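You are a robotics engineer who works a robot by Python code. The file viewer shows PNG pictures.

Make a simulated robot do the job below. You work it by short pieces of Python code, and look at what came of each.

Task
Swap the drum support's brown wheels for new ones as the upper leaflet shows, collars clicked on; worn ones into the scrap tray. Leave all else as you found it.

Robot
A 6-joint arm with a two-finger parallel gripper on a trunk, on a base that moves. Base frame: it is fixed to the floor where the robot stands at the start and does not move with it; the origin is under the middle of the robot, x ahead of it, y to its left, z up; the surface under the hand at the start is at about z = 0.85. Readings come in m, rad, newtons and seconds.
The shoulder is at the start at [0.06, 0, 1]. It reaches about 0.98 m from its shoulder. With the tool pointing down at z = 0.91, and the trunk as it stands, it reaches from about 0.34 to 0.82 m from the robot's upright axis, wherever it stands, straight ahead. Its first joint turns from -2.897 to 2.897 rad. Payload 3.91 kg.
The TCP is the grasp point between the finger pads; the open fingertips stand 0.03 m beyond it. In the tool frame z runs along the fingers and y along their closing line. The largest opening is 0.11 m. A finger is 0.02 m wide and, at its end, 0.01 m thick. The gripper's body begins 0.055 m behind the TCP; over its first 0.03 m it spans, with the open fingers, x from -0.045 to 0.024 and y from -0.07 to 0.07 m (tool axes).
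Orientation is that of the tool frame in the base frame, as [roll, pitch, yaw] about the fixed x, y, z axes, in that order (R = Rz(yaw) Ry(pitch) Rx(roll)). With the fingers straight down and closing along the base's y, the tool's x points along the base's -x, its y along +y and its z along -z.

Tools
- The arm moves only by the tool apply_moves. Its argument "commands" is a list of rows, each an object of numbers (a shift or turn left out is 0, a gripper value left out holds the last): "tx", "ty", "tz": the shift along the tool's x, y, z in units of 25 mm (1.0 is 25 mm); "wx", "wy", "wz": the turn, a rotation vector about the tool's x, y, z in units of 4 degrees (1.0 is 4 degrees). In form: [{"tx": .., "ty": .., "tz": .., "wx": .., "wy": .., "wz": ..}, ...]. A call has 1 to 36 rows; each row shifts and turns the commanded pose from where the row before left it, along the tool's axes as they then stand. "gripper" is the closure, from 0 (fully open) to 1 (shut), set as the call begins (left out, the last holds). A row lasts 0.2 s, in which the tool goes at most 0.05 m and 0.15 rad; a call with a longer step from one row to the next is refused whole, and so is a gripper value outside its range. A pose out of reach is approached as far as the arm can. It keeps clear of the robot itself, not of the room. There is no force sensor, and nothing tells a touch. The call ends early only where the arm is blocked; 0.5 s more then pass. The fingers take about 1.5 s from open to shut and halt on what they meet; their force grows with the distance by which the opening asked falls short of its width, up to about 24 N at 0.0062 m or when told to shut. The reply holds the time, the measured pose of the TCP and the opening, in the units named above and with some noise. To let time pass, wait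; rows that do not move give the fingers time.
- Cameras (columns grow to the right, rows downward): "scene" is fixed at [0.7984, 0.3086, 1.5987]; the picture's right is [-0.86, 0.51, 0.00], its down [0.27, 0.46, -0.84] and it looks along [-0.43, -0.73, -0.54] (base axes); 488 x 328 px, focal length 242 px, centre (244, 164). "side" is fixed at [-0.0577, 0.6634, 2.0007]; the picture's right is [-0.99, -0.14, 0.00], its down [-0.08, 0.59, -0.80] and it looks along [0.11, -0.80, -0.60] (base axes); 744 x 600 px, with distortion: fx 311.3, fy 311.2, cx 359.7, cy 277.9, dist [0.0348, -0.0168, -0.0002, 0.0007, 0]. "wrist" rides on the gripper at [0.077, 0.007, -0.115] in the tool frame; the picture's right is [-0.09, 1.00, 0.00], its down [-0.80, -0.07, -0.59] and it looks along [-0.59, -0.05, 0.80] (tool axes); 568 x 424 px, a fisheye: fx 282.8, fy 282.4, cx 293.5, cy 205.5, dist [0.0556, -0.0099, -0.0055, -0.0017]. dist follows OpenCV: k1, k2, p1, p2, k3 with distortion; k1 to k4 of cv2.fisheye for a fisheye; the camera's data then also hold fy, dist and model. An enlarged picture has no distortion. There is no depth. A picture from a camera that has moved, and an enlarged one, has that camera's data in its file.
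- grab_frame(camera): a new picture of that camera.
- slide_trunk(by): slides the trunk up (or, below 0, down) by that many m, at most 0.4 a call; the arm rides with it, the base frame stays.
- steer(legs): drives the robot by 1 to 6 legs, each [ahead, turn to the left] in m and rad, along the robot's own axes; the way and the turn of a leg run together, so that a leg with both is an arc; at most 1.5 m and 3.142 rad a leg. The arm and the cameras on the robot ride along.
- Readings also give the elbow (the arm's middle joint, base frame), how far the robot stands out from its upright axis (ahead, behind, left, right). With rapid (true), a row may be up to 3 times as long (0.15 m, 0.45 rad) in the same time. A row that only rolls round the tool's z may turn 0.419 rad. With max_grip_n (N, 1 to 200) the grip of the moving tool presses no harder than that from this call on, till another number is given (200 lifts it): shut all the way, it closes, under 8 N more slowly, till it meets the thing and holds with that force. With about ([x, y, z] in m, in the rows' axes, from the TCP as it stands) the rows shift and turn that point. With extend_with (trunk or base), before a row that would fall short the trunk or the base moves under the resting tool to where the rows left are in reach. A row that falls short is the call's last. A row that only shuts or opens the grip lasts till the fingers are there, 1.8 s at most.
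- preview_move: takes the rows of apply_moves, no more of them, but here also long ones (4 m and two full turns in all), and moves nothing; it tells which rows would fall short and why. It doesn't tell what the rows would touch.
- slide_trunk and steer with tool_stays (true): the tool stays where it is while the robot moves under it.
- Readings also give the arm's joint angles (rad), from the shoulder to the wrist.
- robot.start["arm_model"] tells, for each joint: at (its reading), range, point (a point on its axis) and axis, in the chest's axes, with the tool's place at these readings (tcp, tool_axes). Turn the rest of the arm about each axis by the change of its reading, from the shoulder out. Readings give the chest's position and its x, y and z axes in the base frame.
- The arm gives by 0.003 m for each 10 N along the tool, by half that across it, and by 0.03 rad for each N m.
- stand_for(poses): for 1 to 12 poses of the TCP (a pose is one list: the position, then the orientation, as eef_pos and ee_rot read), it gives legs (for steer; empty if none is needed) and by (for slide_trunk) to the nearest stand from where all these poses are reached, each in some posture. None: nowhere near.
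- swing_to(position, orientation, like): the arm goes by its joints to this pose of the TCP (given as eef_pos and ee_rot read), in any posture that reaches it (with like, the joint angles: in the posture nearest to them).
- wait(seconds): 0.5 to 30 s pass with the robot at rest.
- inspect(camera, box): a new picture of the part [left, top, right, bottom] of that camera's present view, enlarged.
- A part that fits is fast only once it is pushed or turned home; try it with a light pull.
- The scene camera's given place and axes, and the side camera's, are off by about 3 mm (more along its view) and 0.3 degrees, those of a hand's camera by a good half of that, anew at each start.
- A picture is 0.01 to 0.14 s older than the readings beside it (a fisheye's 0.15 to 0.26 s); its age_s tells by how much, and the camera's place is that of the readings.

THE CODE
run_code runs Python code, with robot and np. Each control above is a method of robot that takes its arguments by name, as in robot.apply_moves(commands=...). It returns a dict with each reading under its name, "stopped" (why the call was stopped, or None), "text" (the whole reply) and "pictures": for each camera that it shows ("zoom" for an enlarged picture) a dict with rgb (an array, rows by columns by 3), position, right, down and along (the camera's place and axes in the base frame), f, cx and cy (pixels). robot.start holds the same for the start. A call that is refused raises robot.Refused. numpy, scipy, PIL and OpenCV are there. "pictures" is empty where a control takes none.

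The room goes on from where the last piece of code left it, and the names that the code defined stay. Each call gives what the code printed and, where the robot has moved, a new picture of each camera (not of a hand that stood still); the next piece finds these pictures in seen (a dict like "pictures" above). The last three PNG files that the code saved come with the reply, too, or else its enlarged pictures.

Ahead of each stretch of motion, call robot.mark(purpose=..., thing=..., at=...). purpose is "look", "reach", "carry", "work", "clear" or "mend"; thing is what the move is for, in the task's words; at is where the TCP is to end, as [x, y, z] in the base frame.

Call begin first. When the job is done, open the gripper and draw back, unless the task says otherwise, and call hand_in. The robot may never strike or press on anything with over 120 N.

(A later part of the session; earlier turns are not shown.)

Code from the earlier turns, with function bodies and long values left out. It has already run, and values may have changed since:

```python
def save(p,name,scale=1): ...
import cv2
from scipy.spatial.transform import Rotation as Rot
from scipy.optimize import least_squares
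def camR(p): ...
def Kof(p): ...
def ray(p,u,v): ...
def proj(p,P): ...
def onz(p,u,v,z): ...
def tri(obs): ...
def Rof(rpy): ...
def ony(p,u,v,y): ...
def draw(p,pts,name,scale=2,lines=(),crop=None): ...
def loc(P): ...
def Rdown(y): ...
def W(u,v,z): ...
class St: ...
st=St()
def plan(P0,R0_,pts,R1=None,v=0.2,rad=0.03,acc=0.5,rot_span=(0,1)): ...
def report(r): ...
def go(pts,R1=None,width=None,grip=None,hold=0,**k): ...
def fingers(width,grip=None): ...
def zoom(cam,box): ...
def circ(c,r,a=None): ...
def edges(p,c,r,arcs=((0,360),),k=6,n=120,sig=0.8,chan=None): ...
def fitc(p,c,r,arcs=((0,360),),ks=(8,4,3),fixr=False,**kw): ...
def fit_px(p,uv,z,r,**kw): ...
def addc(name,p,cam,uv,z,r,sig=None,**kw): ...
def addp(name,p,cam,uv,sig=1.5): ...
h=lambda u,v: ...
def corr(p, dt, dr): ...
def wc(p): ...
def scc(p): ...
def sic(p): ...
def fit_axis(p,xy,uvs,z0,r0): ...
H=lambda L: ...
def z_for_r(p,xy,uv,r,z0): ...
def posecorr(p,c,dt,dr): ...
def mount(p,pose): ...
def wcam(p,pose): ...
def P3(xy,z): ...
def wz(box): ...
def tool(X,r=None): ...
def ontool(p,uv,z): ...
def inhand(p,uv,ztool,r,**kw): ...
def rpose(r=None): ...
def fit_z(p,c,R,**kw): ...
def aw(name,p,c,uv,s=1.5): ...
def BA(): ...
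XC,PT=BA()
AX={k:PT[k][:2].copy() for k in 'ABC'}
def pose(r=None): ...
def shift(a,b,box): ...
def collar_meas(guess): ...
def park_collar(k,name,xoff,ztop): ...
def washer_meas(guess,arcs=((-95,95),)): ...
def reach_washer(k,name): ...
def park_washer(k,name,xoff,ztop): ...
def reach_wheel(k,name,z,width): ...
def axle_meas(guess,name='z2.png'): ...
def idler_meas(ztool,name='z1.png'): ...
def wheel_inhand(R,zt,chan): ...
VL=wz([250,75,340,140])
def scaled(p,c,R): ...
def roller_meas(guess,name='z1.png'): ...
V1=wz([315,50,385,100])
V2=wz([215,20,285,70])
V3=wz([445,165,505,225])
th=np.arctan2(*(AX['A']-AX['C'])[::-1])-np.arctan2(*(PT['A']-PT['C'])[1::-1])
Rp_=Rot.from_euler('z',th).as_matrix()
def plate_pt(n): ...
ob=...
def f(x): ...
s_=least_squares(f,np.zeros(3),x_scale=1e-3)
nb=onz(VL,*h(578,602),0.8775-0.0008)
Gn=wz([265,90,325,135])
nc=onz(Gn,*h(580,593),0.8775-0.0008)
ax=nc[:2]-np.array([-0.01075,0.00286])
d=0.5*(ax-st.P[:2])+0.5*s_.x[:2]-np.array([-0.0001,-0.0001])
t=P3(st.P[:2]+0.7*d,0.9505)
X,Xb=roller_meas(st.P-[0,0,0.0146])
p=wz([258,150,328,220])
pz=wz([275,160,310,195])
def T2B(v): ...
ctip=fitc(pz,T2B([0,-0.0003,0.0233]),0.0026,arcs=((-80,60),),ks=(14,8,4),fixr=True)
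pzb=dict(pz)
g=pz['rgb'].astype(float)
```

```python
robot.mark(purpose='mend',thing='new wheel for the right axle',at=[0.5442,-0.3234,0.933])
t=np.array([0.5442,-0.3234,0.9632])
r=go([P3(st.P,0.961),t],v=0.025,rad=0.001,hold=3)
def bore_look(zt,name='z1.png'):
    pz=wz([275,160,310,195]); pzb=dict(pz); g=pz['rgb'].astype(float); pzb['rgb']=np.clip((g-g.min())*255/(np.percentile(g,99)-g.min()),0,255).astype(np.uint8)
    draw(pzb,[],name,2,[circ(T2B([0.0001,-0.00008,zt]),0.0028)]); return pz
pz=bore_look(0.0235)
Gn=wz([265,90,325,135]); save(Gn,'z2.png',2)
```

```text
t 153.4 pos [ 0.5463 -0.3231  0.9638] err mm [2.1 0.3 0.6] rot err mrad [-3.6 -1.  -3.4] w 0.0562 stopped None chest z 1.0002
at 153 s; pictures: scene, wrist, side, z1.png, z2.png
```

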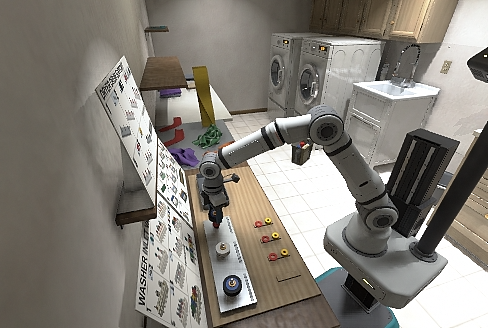

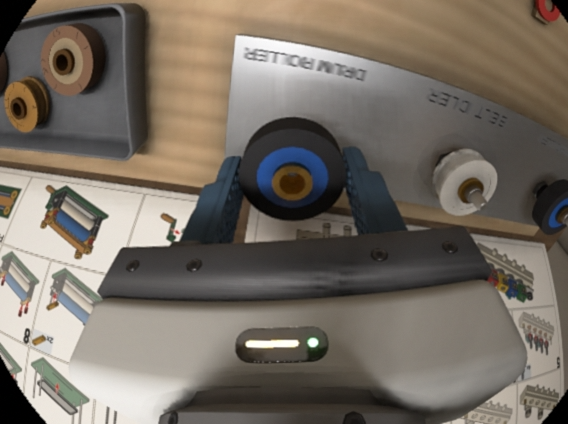

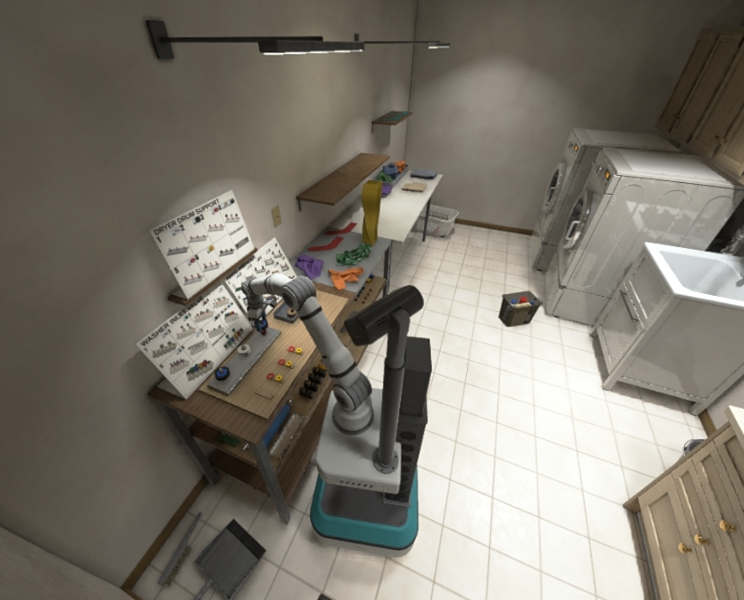

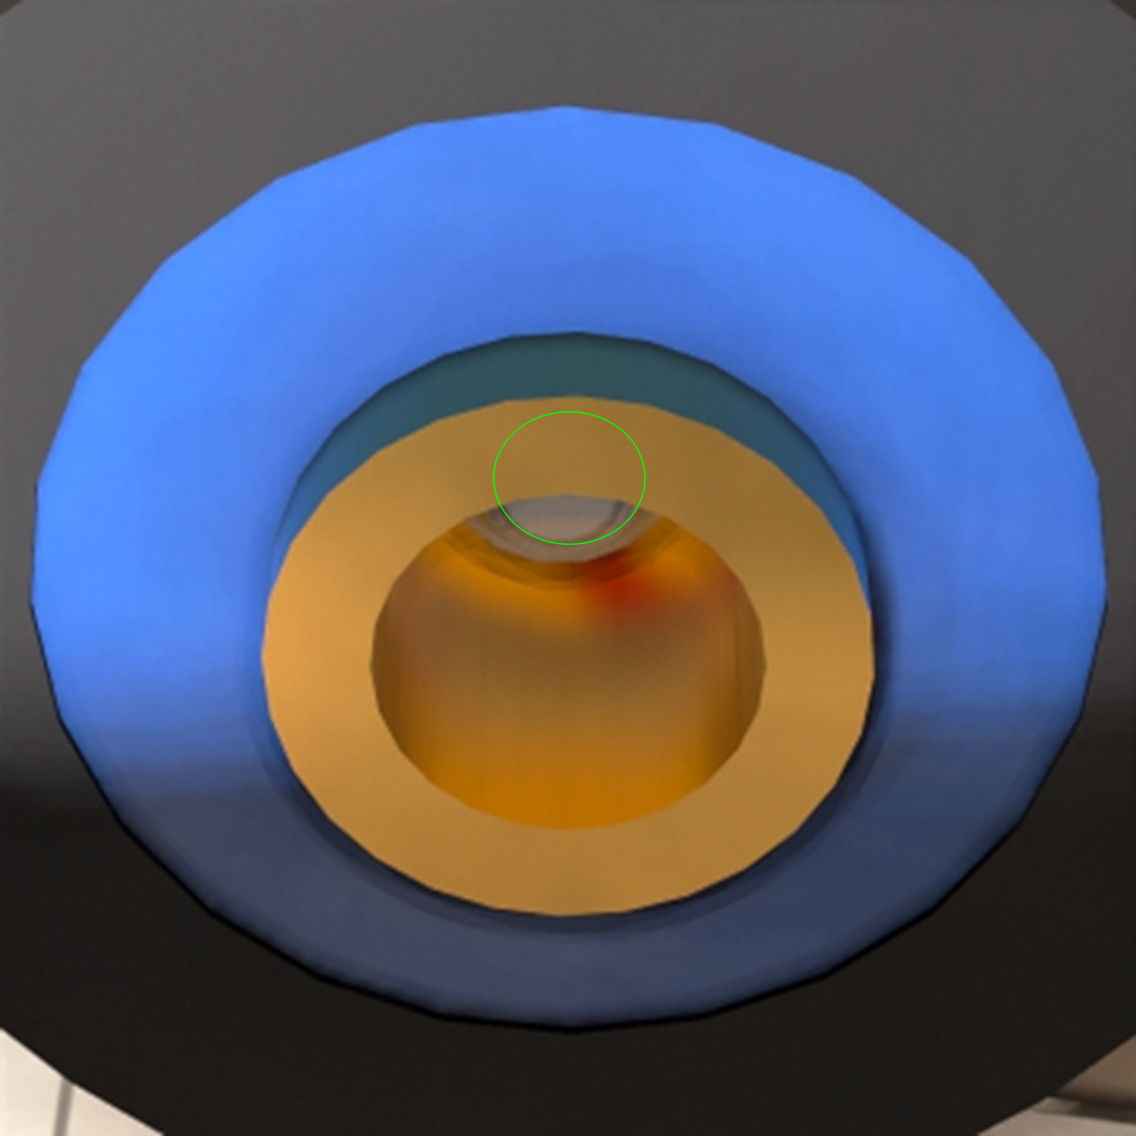

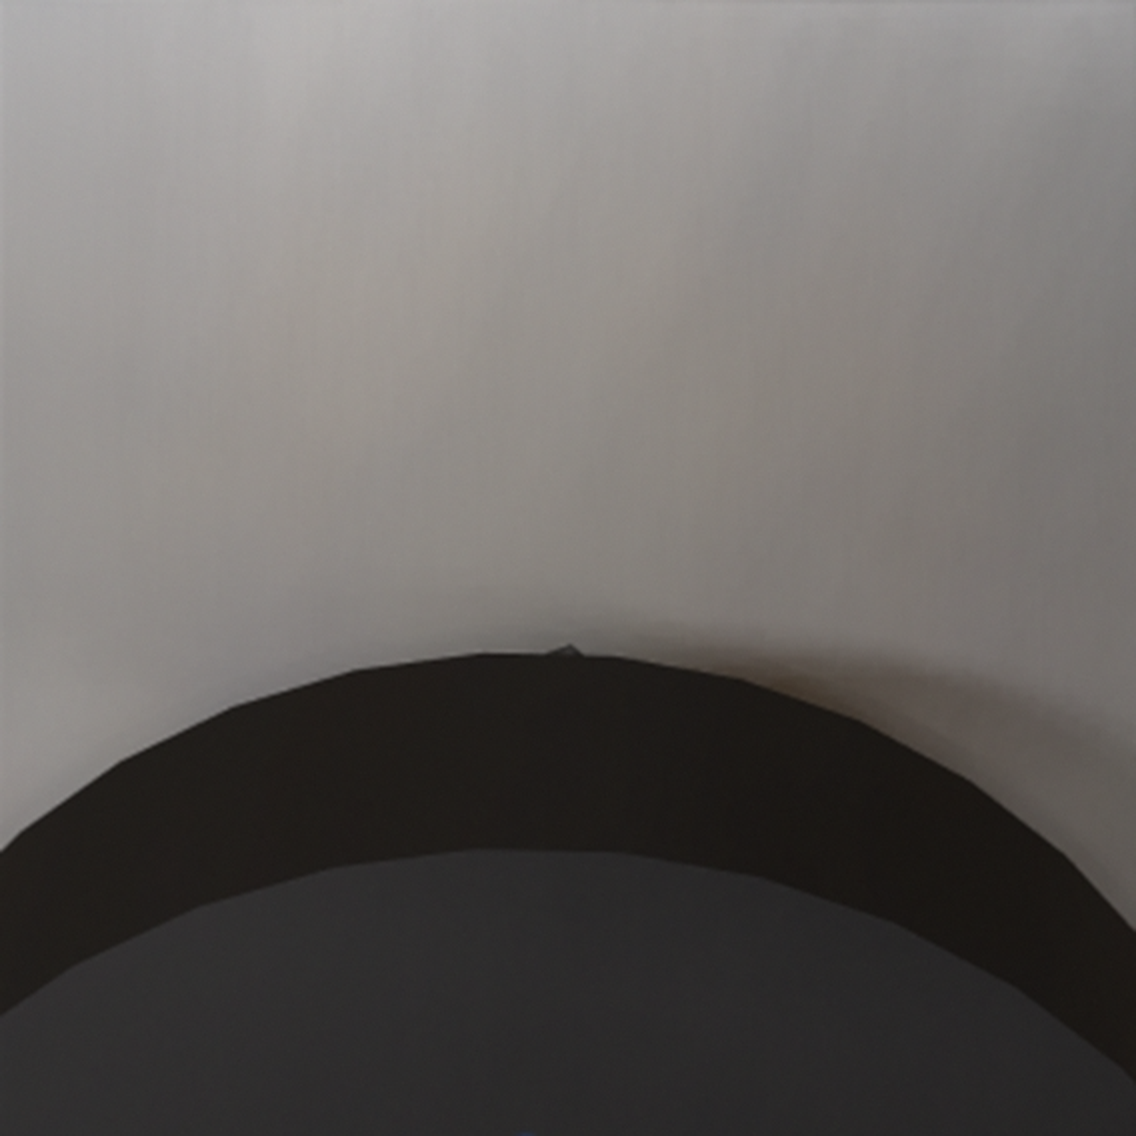

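```python
def track(old,new,uv,z,half=60):
    X_=onz(old,*uv,z); q=proj(new,X_)[0]
    # warp the old picture into the new one through the plate's plane, then match
    src=np.array([[uv[0]+a,uv[1]+b] for a in(-80,80) for b in(-80,80)],np.float32)
    dst=proj(new,[onz(old,*p_,z) for p_ in src]).astype(np.float32)
    Hm=cv2.getPerspectiveTransform(src,dst); g=lambda p:cv2.cvtColor(p['rgb'],cv2.COLOR_RGB2GRAY).astype(np.float32)
    w=cv2.warpPerspective(g(old),Hm,(568,568)); x0,y0=int(round(q[0])),int(round(q[1]))
    tpl=w[y0-half:y0+half,x0-half:x0+half]; res=cv2.matchTemplate(g(new),tpl,cv2.TM_CCOEFF_NORMED); j,i=np.unravel_index(res.argmax(),res.shape)
    dx=0.5*(res[j,i-1]-res[j,i+1])/(res[j,i-1]-2*res[j,i]+res[j,i+1]); dy=0.5*(res[j-1,i]-res[j+1,i])/(res[j-1,i]-2*res[j,i]+res[j+1,i])
    return X_,q+np.array([i+dx+half-x0,j+dy+half-y0]),res.max()
N1_=wz([315,50,385,100]); N2_=wz([215,20,285,70]); N3_=wz([445,165,505,225])
ob=[]
for o_,n_,uv in((V1,N1_,(320,270)),(V2,N2_,(340,380)),(V2,N2_,(198,187))):
    X_,q,sc=track(o_,n_,uv,0.8768); ob.append((n_,X_,q)); print(sc)
X_,q,sc=track(V3,N3_,(311,337),0.9403,35); ob.append((N3_,X_,q)); print(sc)
s2=least_squares(f,np.zeros(3),x_scale=1e-3); print('change of plate relative to command since the neck view',s2.x*1e3,np.round(f(s2.x),1))
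nc=onz(Gn,*h(570,645),0.8767+s2.x[2]); ax=nc[:2]-np.array([-0.01075,0.00286]); print('nut',ax,ax-st.P[:2])
print('marks',AX['C']+s_.x[:2]+s2.x[:2]-st.P[:2])
```

```text
0.99736047
0.9963405
0.9968684
0.9957005
change of plate relative to command since the neck view [ 0.3858 -0.7156  0.5295] [-0.  -0.   0.2 -0.  -0.1 -0.  -0.   0.1]
nut [ 0.5441 -0.3237] [-0.0001 -0.0003]
marks [-0.0003 -0.0004]
at 153 s; pictures: 285_zoom.png, 286_zoom.png, 287_zoom.png
```

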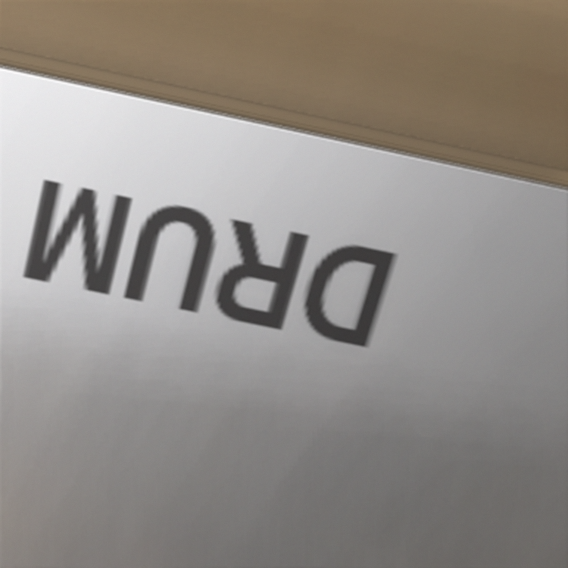

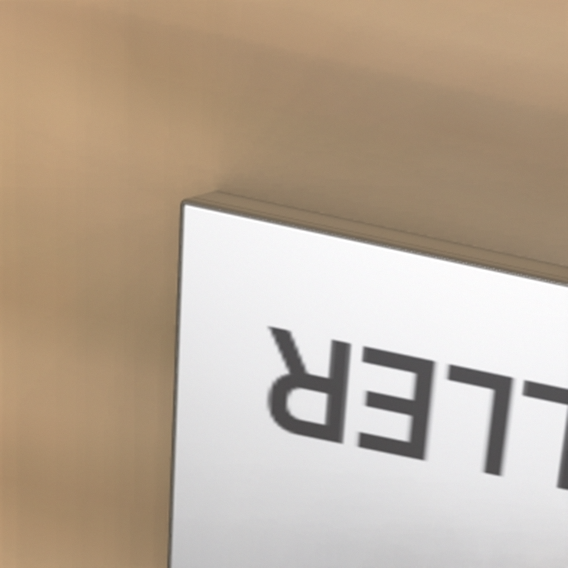

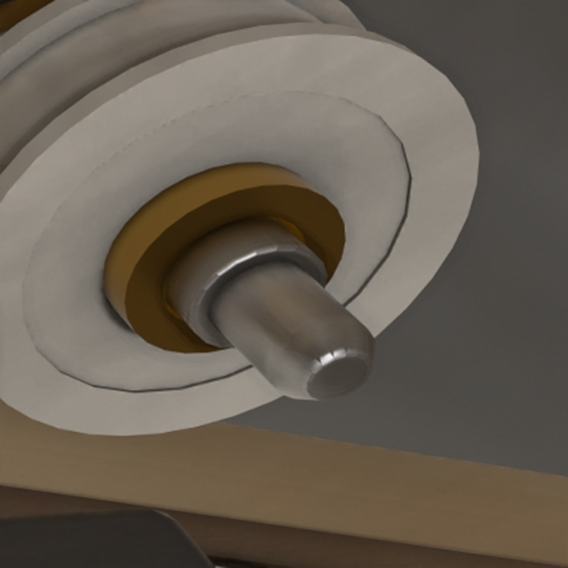

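```python
t=st.P+[-0.0001,-0.0003,0]
r=go([t+[0,0,0.0004],t-[0,0,0.0045]],v=0.012,rad=0.0002,hold=3)
pz=bore_look(0.0185)
N1_=wz([315,50,385,100]); N2_=wz([215,20,285,70]); N3_=wz([445,165,505,225])
ob=[]
for o_,n_,uv in((V1,N1_,(320,270)),(V2,N2_,(340,380)),(V2,N2_,(198,187))):
    X_,q,sc=track(o_,n_,uv,0.8768); ob.append((n_,X_,q))
X_,q,sc=track(V3,N3_,(311,337),0.9403,35); ob.append((N3_,X_,q))
s2=least_squares(f,np.zeros(3),x_scale=1e-3); print(s2.x*1e3,np.round(f(s2.x),1),'marks',AX['C']+s_.x[:2]+s2.x[:2]-st.P[:2])
```

```text
t 154.7 pos [ 0.5461 -0.3239  0.9638] err mm [ 2.  -0.2  5.1] rot err mrad [-3.6 -3.  -3.4] w 0.0562 stopped None chest z 1.0003
[ 0.461  -0.0858 -3.3132] [-0.7 -0.1 -0.2  0.1  0.2  0.5  0.7 -0.5] marks [-0.0001  0.0006]
at 155 s; pictures: scene, wrist, side, z1.png
```

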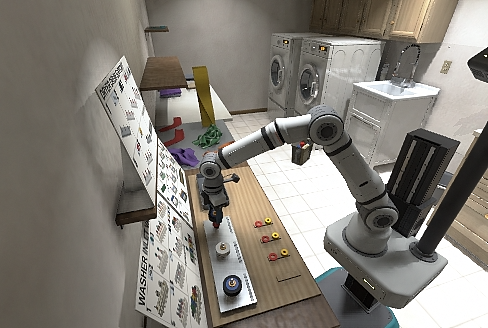

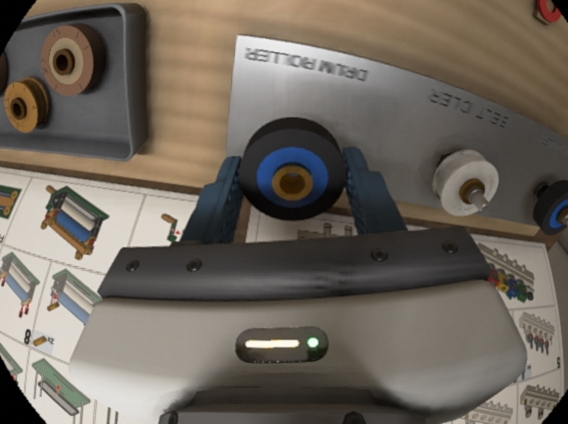

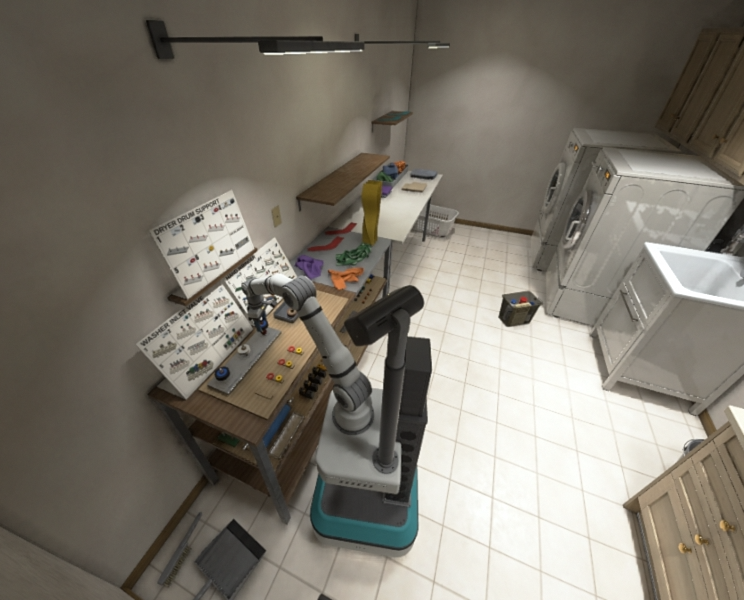

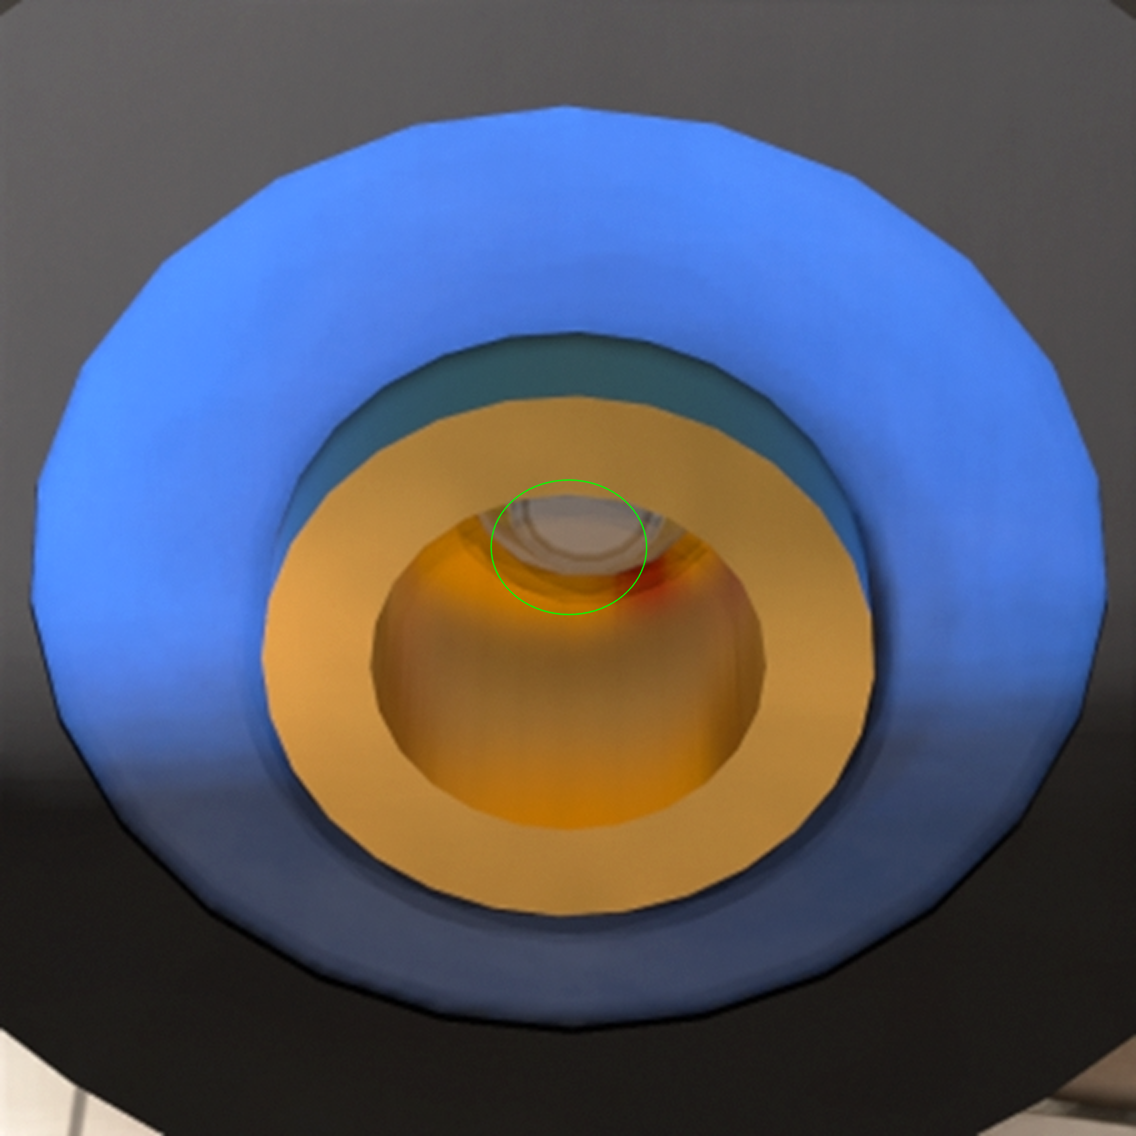

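```python
def marks():
    global ob
    N1_=wz([315,50,385,100]); N2_=wz([215,20,285,70]); N3_=wz([445,165,505,225]); ob=[]
    for o_,n_,uv in((V1,N1_,(320,270)),(V2,N2_,(340,380)),(V2,N2_,(198,187))):
        X_,q,sc=track(o_,n_,uv,0.8768); ob.append((n_,X_,q))
    s2=least_squares(f,np.zeros(3),x_scale=1e-3); d=P3(AX['C']-st.P[:2],0)+s_.x+s2.x; print('axle minus command, mm',np.round(d*1e3,2),np.round(f(s2.x),1)); return d
r=go([st.P+[0.0001,0.0003,0]],v=0.01,hold=3)
pz=bore_look(0.0185); d=marks()
```

```text
t 155.6 pos [ 0.5461 -0.3239  0.9638] err mm [ 1.9 -0.5  5.1] rot err mrad [-3.6 -3.  -3.4] w 0.0562 stopped None chest z 1.0003
axle minus command, mm [-0.13  0.61 -3.7 ] [ 0.1 -0.1 -0.2  0.1  0.1  0.1]
at 156 s; pictures: scene, wrist, side, z1.png
```

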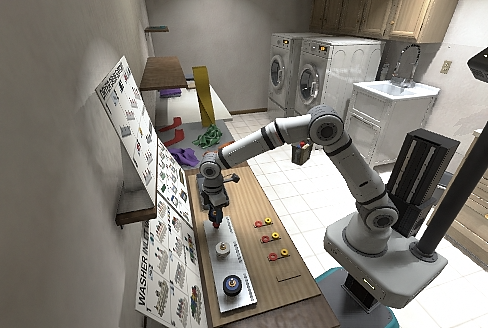

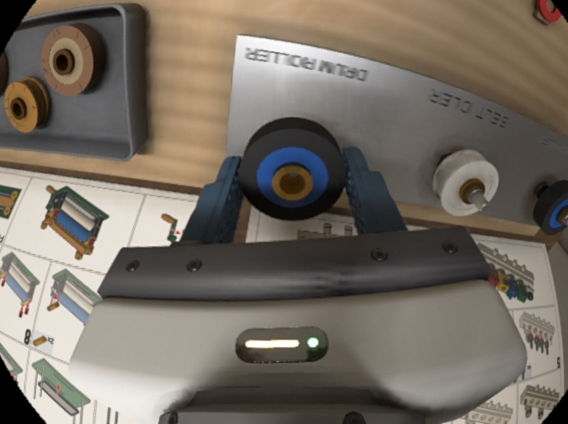

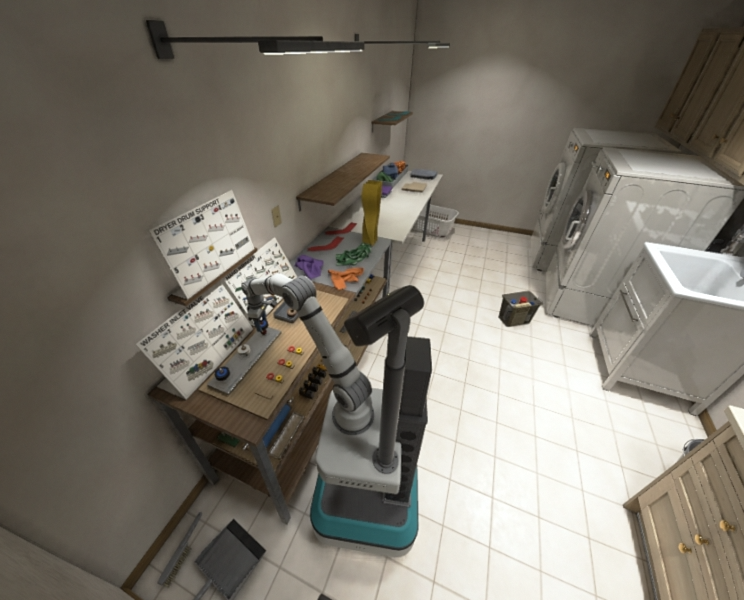

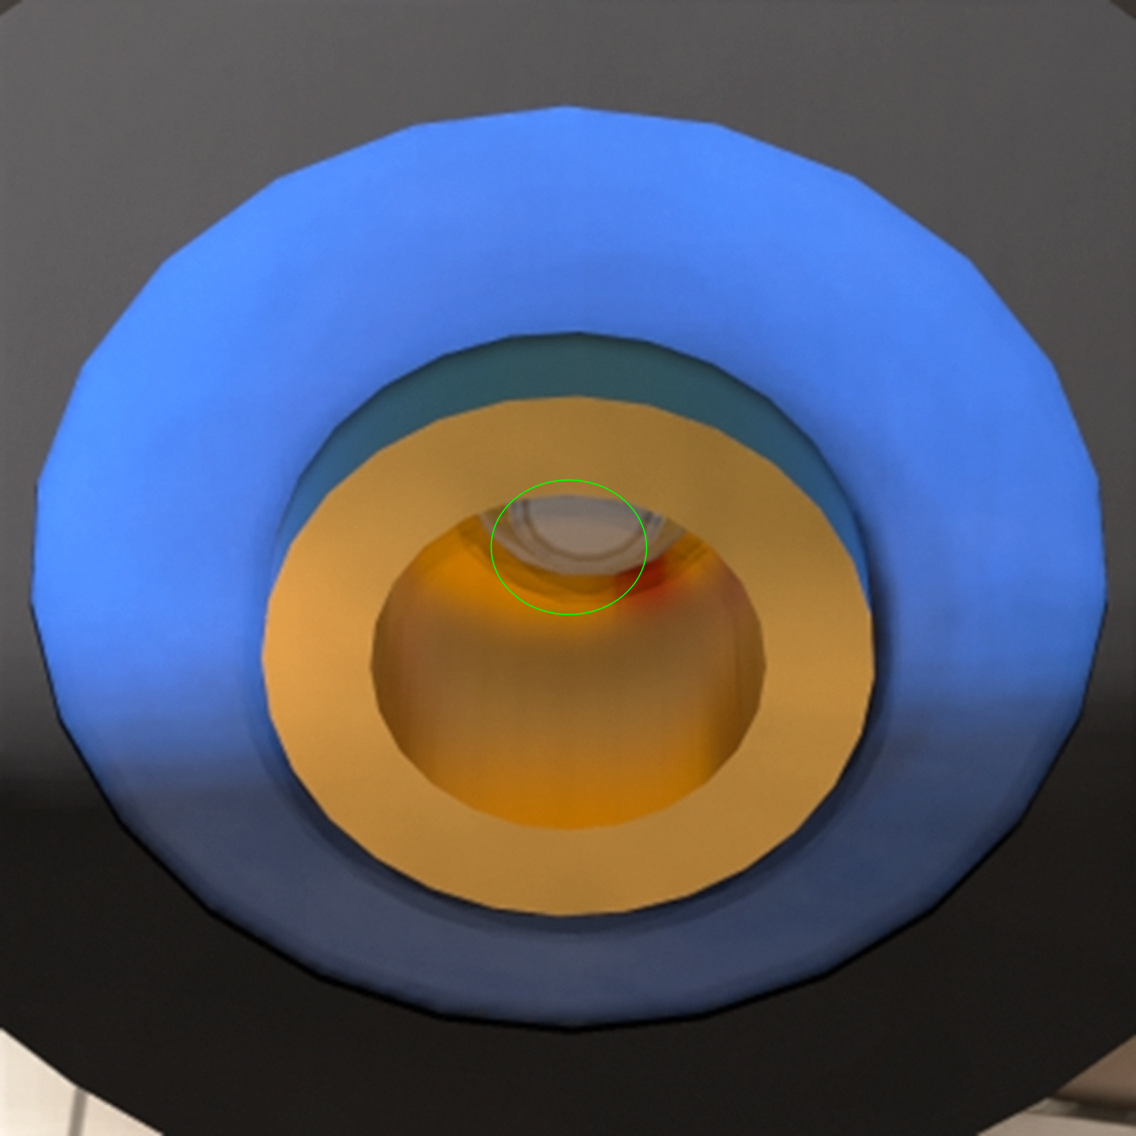

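```python
r=go([st.P+[0.0,0.0002,0.0026]],v=0.01,hold=3)
pz=bore_look(0.021); d=marks()
```

```text
t 156.7 pos [ 0.5462 -0.3239  0.9638] err mm [ 2.  -0.7  2.5] rot err mrad [-3.6 -1.  -3.4] w 0.0562 stopped None chest z 1.0002
axle minus command, mm [-0.05  0.6  -1.22] [ 0.  -0.   0.  -0.  -0.   0.1]
at 157 s; pictures: scene, wrist, side, z1.png
```

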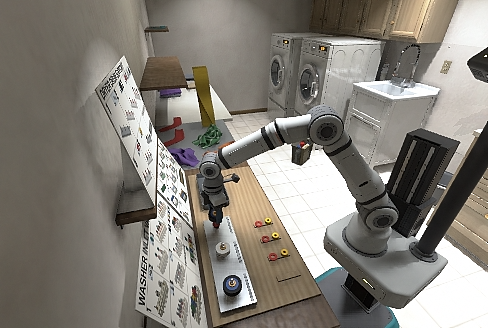

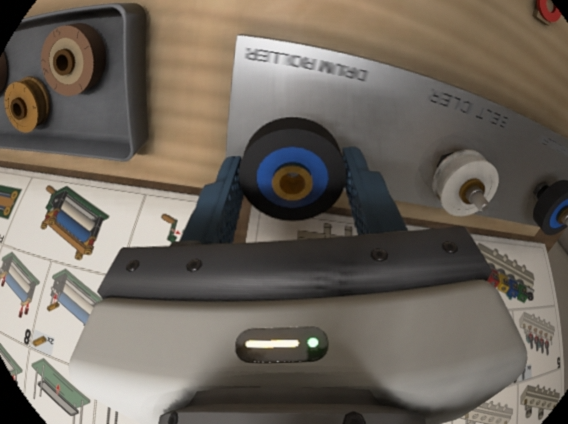

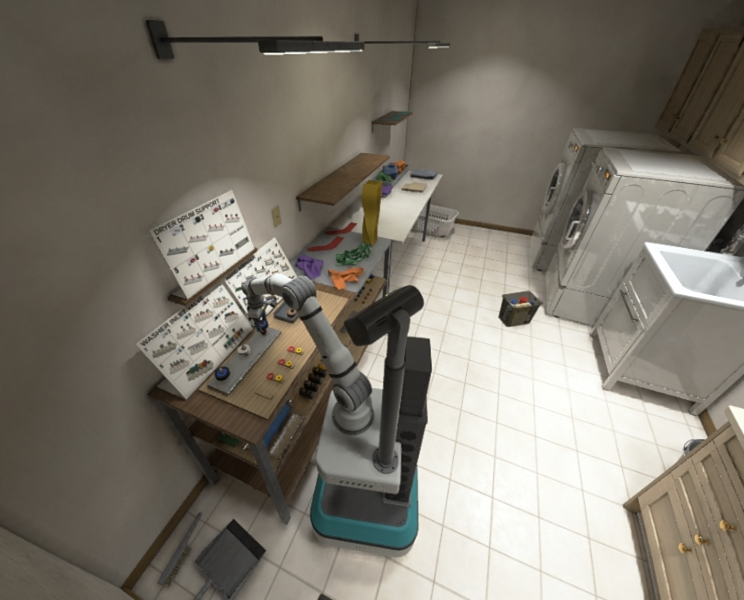

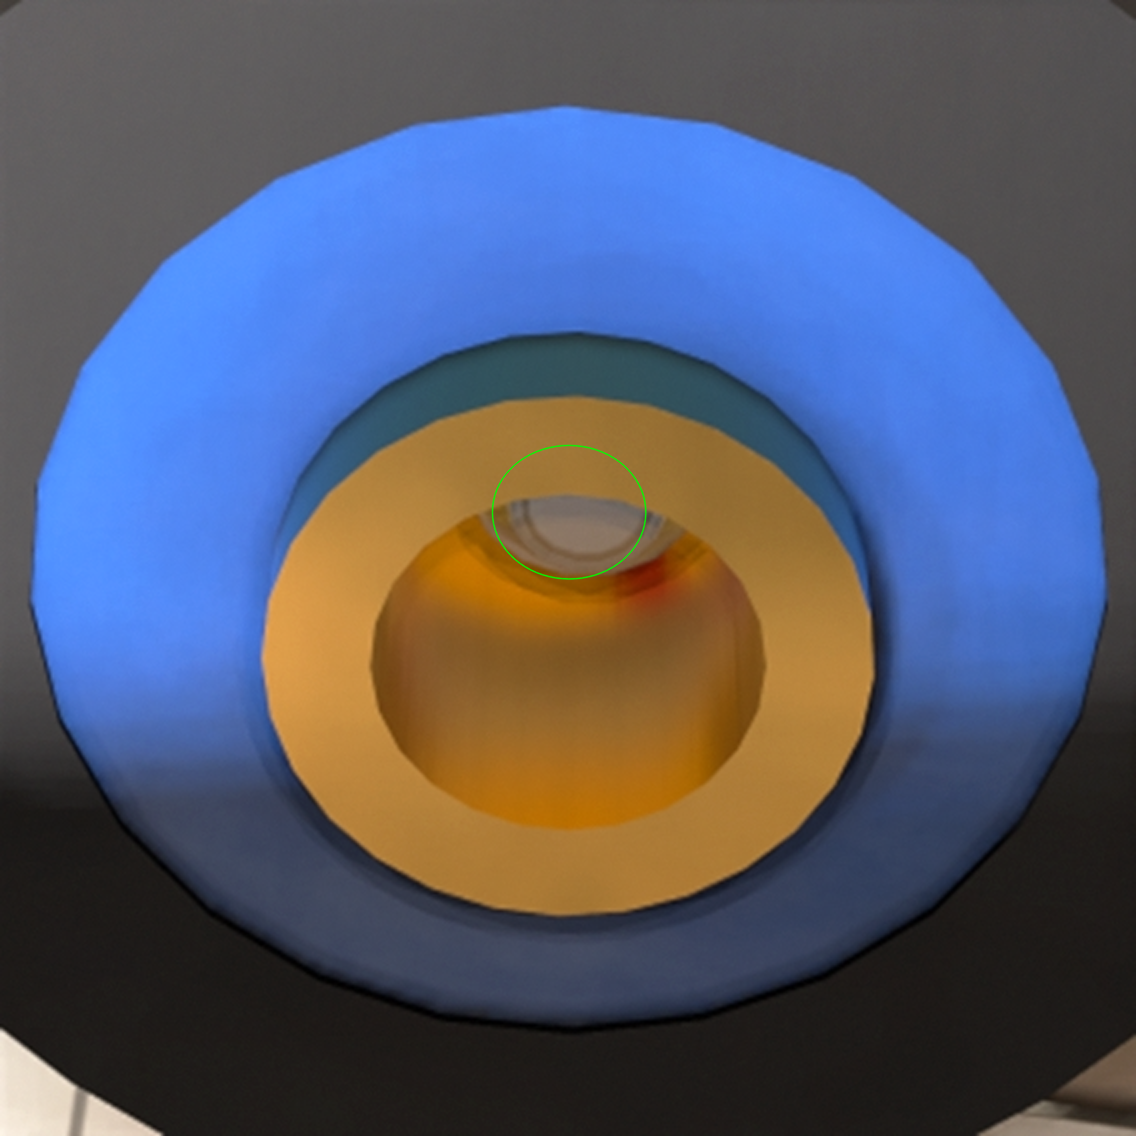

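```python
r=go([st.P+[0.0,0.0007,0.0]],v=0.004,hold=3)
pz=bore_look(0.0205); d=marks()
```

```text
t 157.6 pos [ 0.5463 -0.3237  0.9638] err mm [ 2.1 -1.2  2.5] rot err mrad [-5.6 -1.  -3.4] w 0.0562 stopped None chest z 1.0003
axle minus command, mm [-0.05  0.62 -1.26] [ 0.   0.  -0.1  0.   0.1 -0. ]
at 158 s; pictures: scene, wrist, side, z1.png
```

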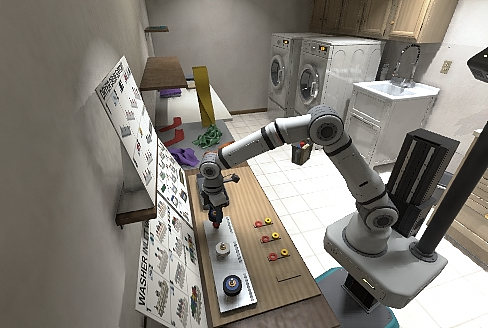

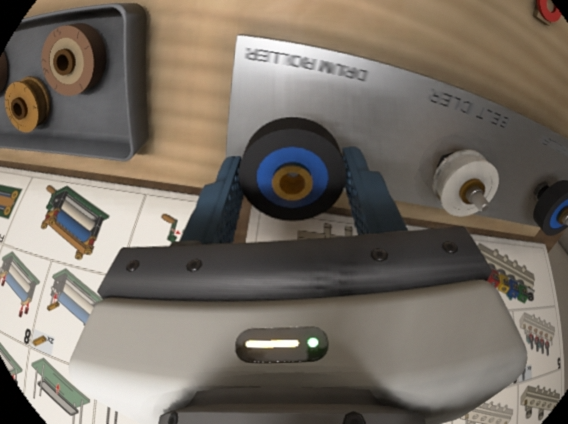

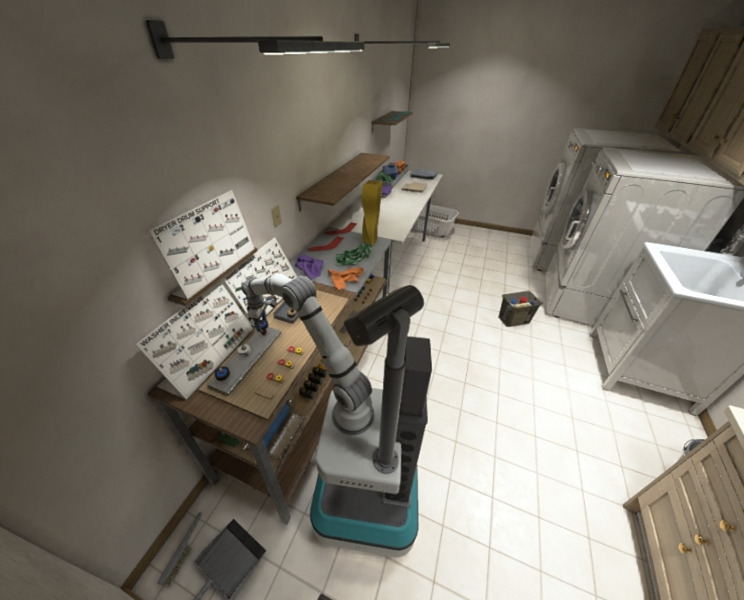

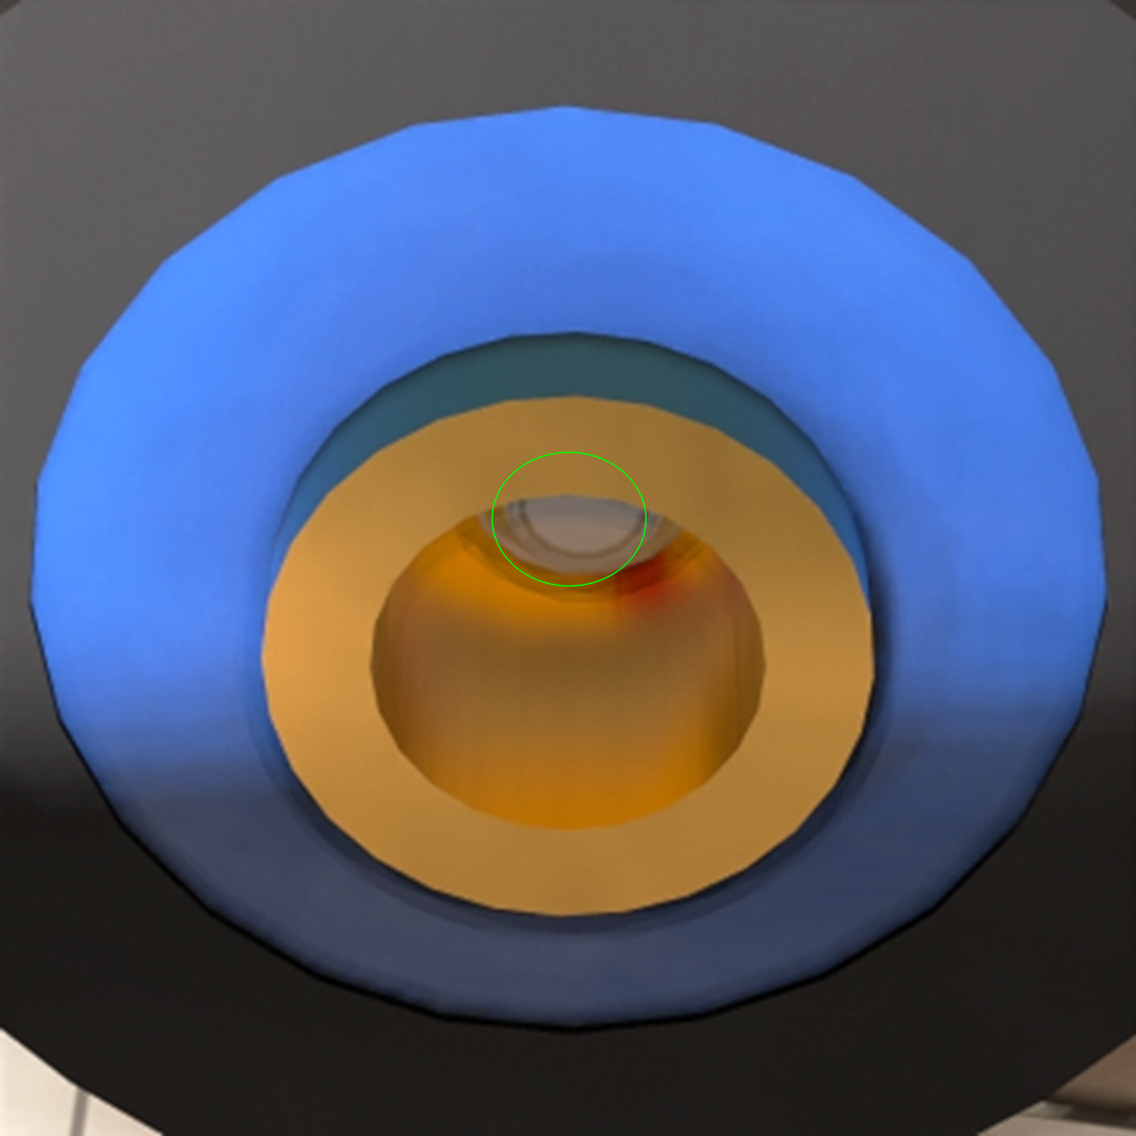

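```python
t=np.array([0.5443,-0.3230,0.9638])
r=go([P3(st.P,0.9655),t+[0,0,0.002],t],v=0.012,rad=0.0002,hold=3)
pz=bore_look(0.023); d=marks()
```

```text
t 158.9 pos [ 0.5449 -0.3231  0.9649] err mm [ 0.6 -0.1  1.1] rot err mrad [-3.6 -1.  -3.4] w 0.0562 stopped None chest z 1.0002
axle minus command, mm [-0.23  0.4   0.09] [-0.   0.1  0.  -0.   0.  -0. ]
at 159 s; pictures: scene, wrist, side, z1.png
```

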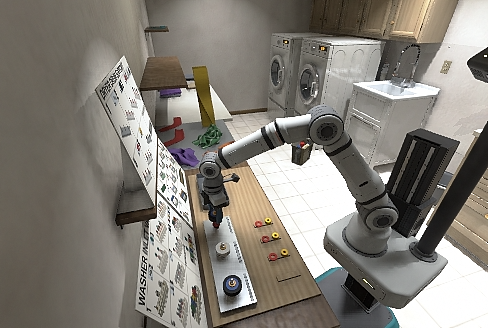

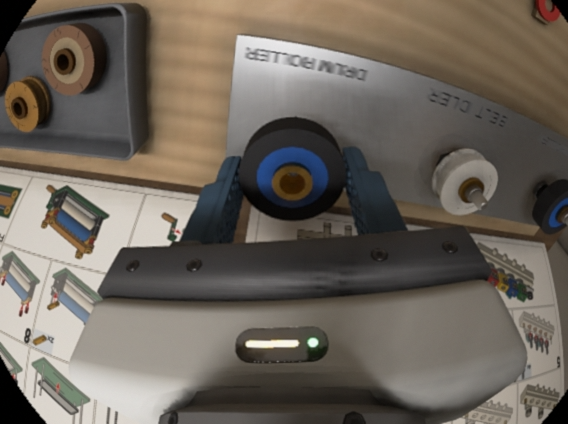

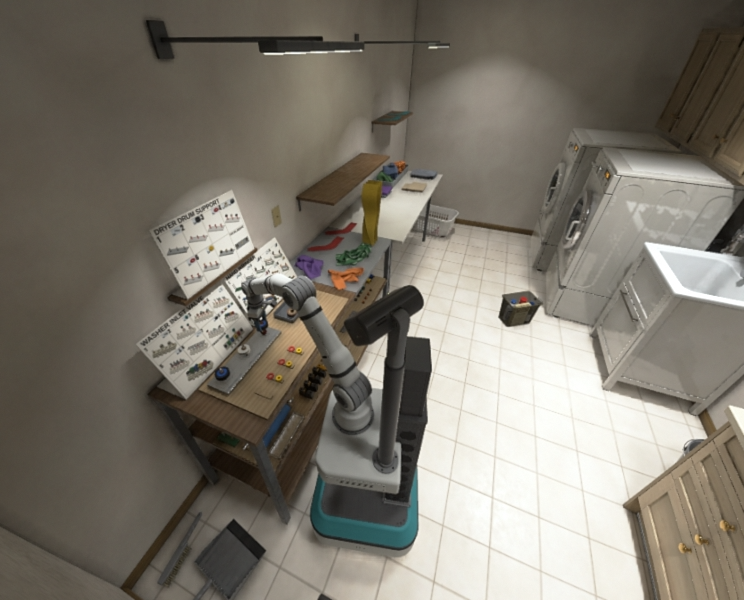

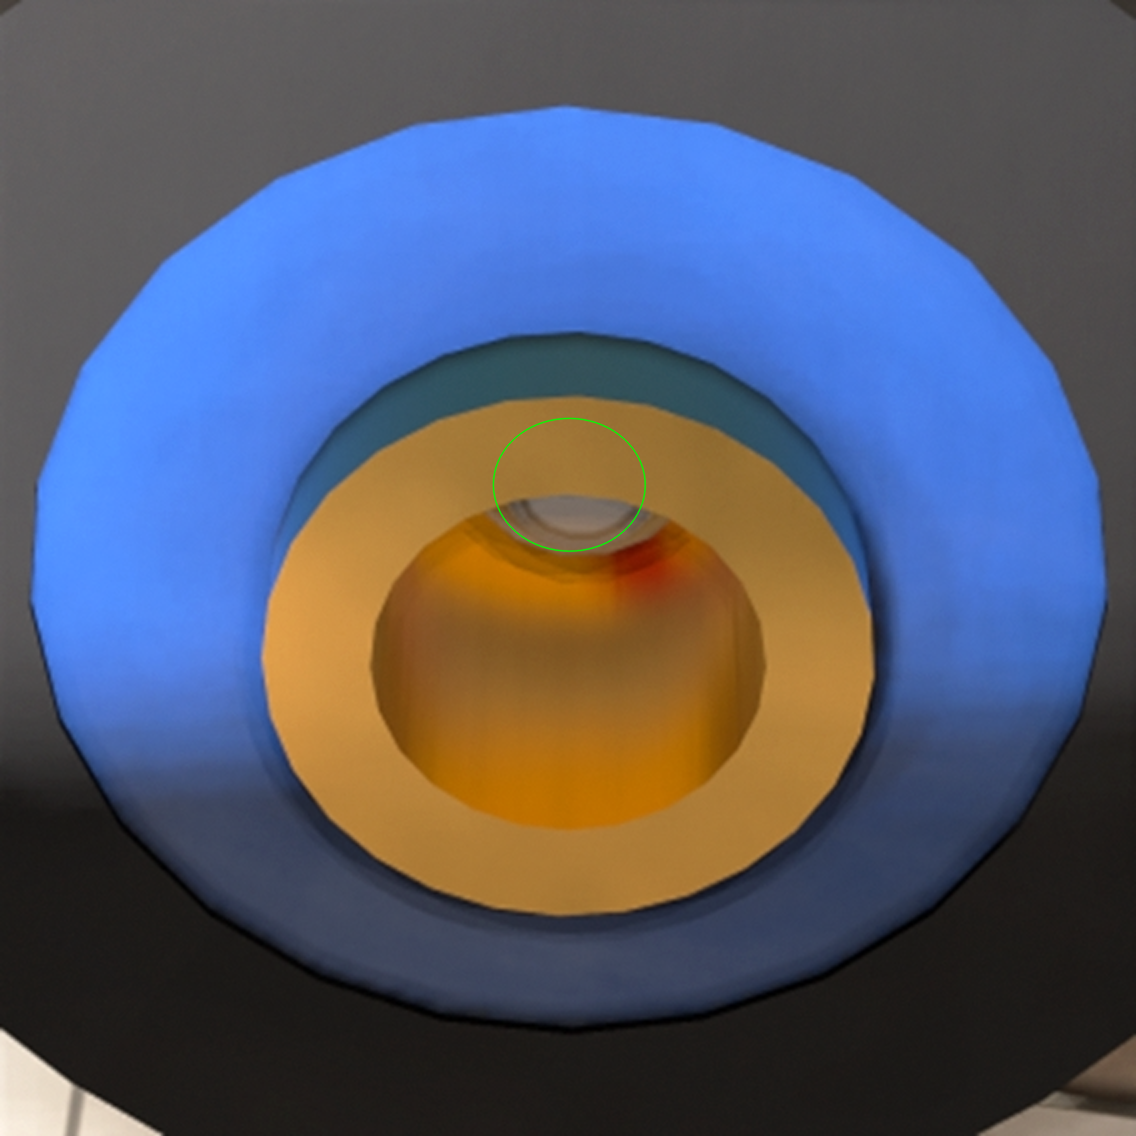

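```python
r=go([st.P+[0.0,0.00012,-0.0002]],v=0.01,hold=3)
pz=bore_look(0.023); d=marks()
```

```text
t 159.8 pos [ 0.5449 -0.3231  0.9649] err mm [ 0.6 -0.2  1.3] rot err mrad [-3.6 -1.  -3.4] w 0.0562 stopped None chest z 1.0002
axle minus command, mm [-0.21  0.38 -0.26] [ 0.   0.  -0.1 -0.1  0.1  0.1]
at 160 s; pictures: scene, wrist, side, z1.png
```

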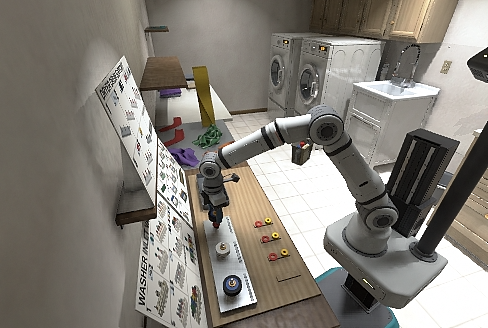

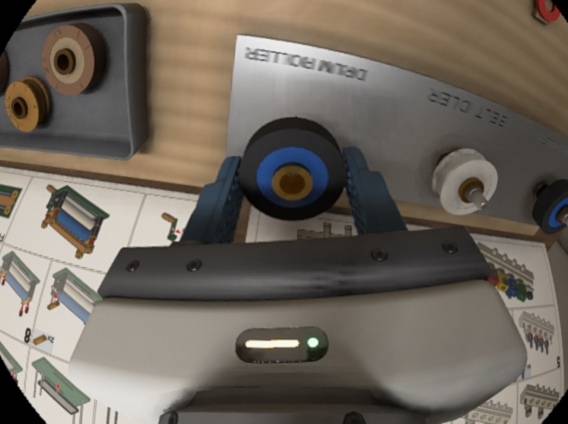

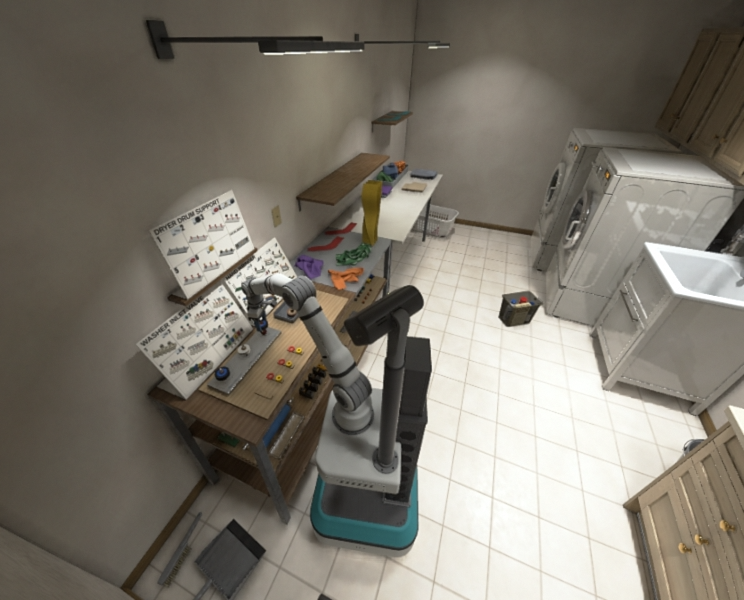

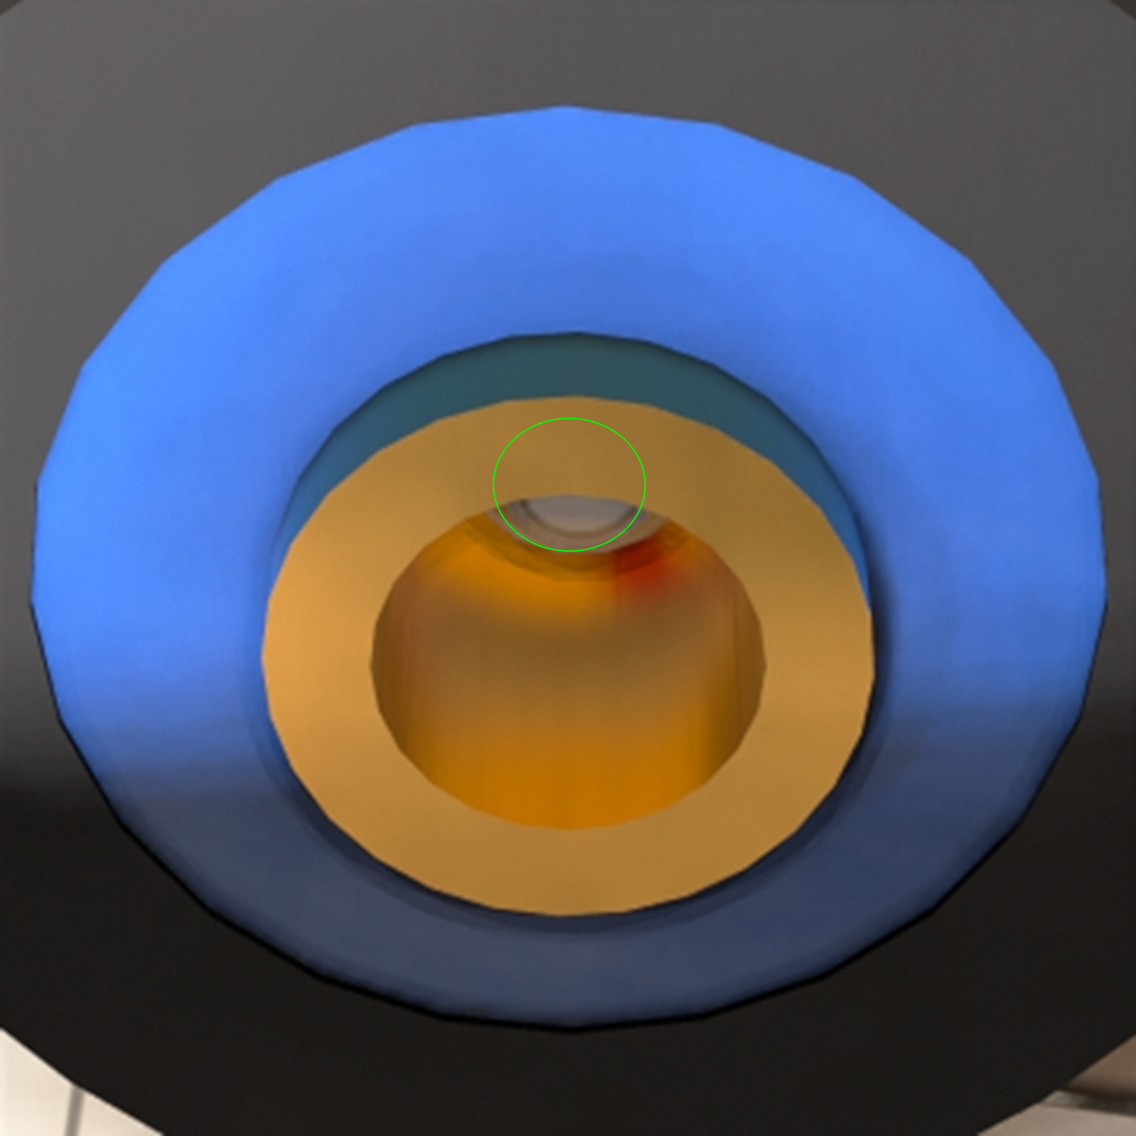

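```python
r=go([st.P+[0.0,0.0002,-0.0002]],v=0.01,hold=3)
pz=bore_look(0.023); d=marks()
if abs(d[1]-0.00005)<0.00025 and abs(d[0]+0.0001)<0.0003:
    r=go([st.P-[0,0,0.005]],v=0.012,hold=3); pz=bore_look(0.018,'z2.png'); d=marks()
```

```text
t 160.7 pos [ 0.5453 -0.3233  0.9645] err mm [ 1.  -0.6  1.1] rot err mrad [-3.6 -1.  -3.4] w 0.0562 stopped None chest z 1.0002
axle minus command, mm [-0.12 -0.97 -0.06] [-0.   0.   0.2 -0.  -0.1  0. ]
at 161 s; pictures: scene, wrist, side, z1.png
```

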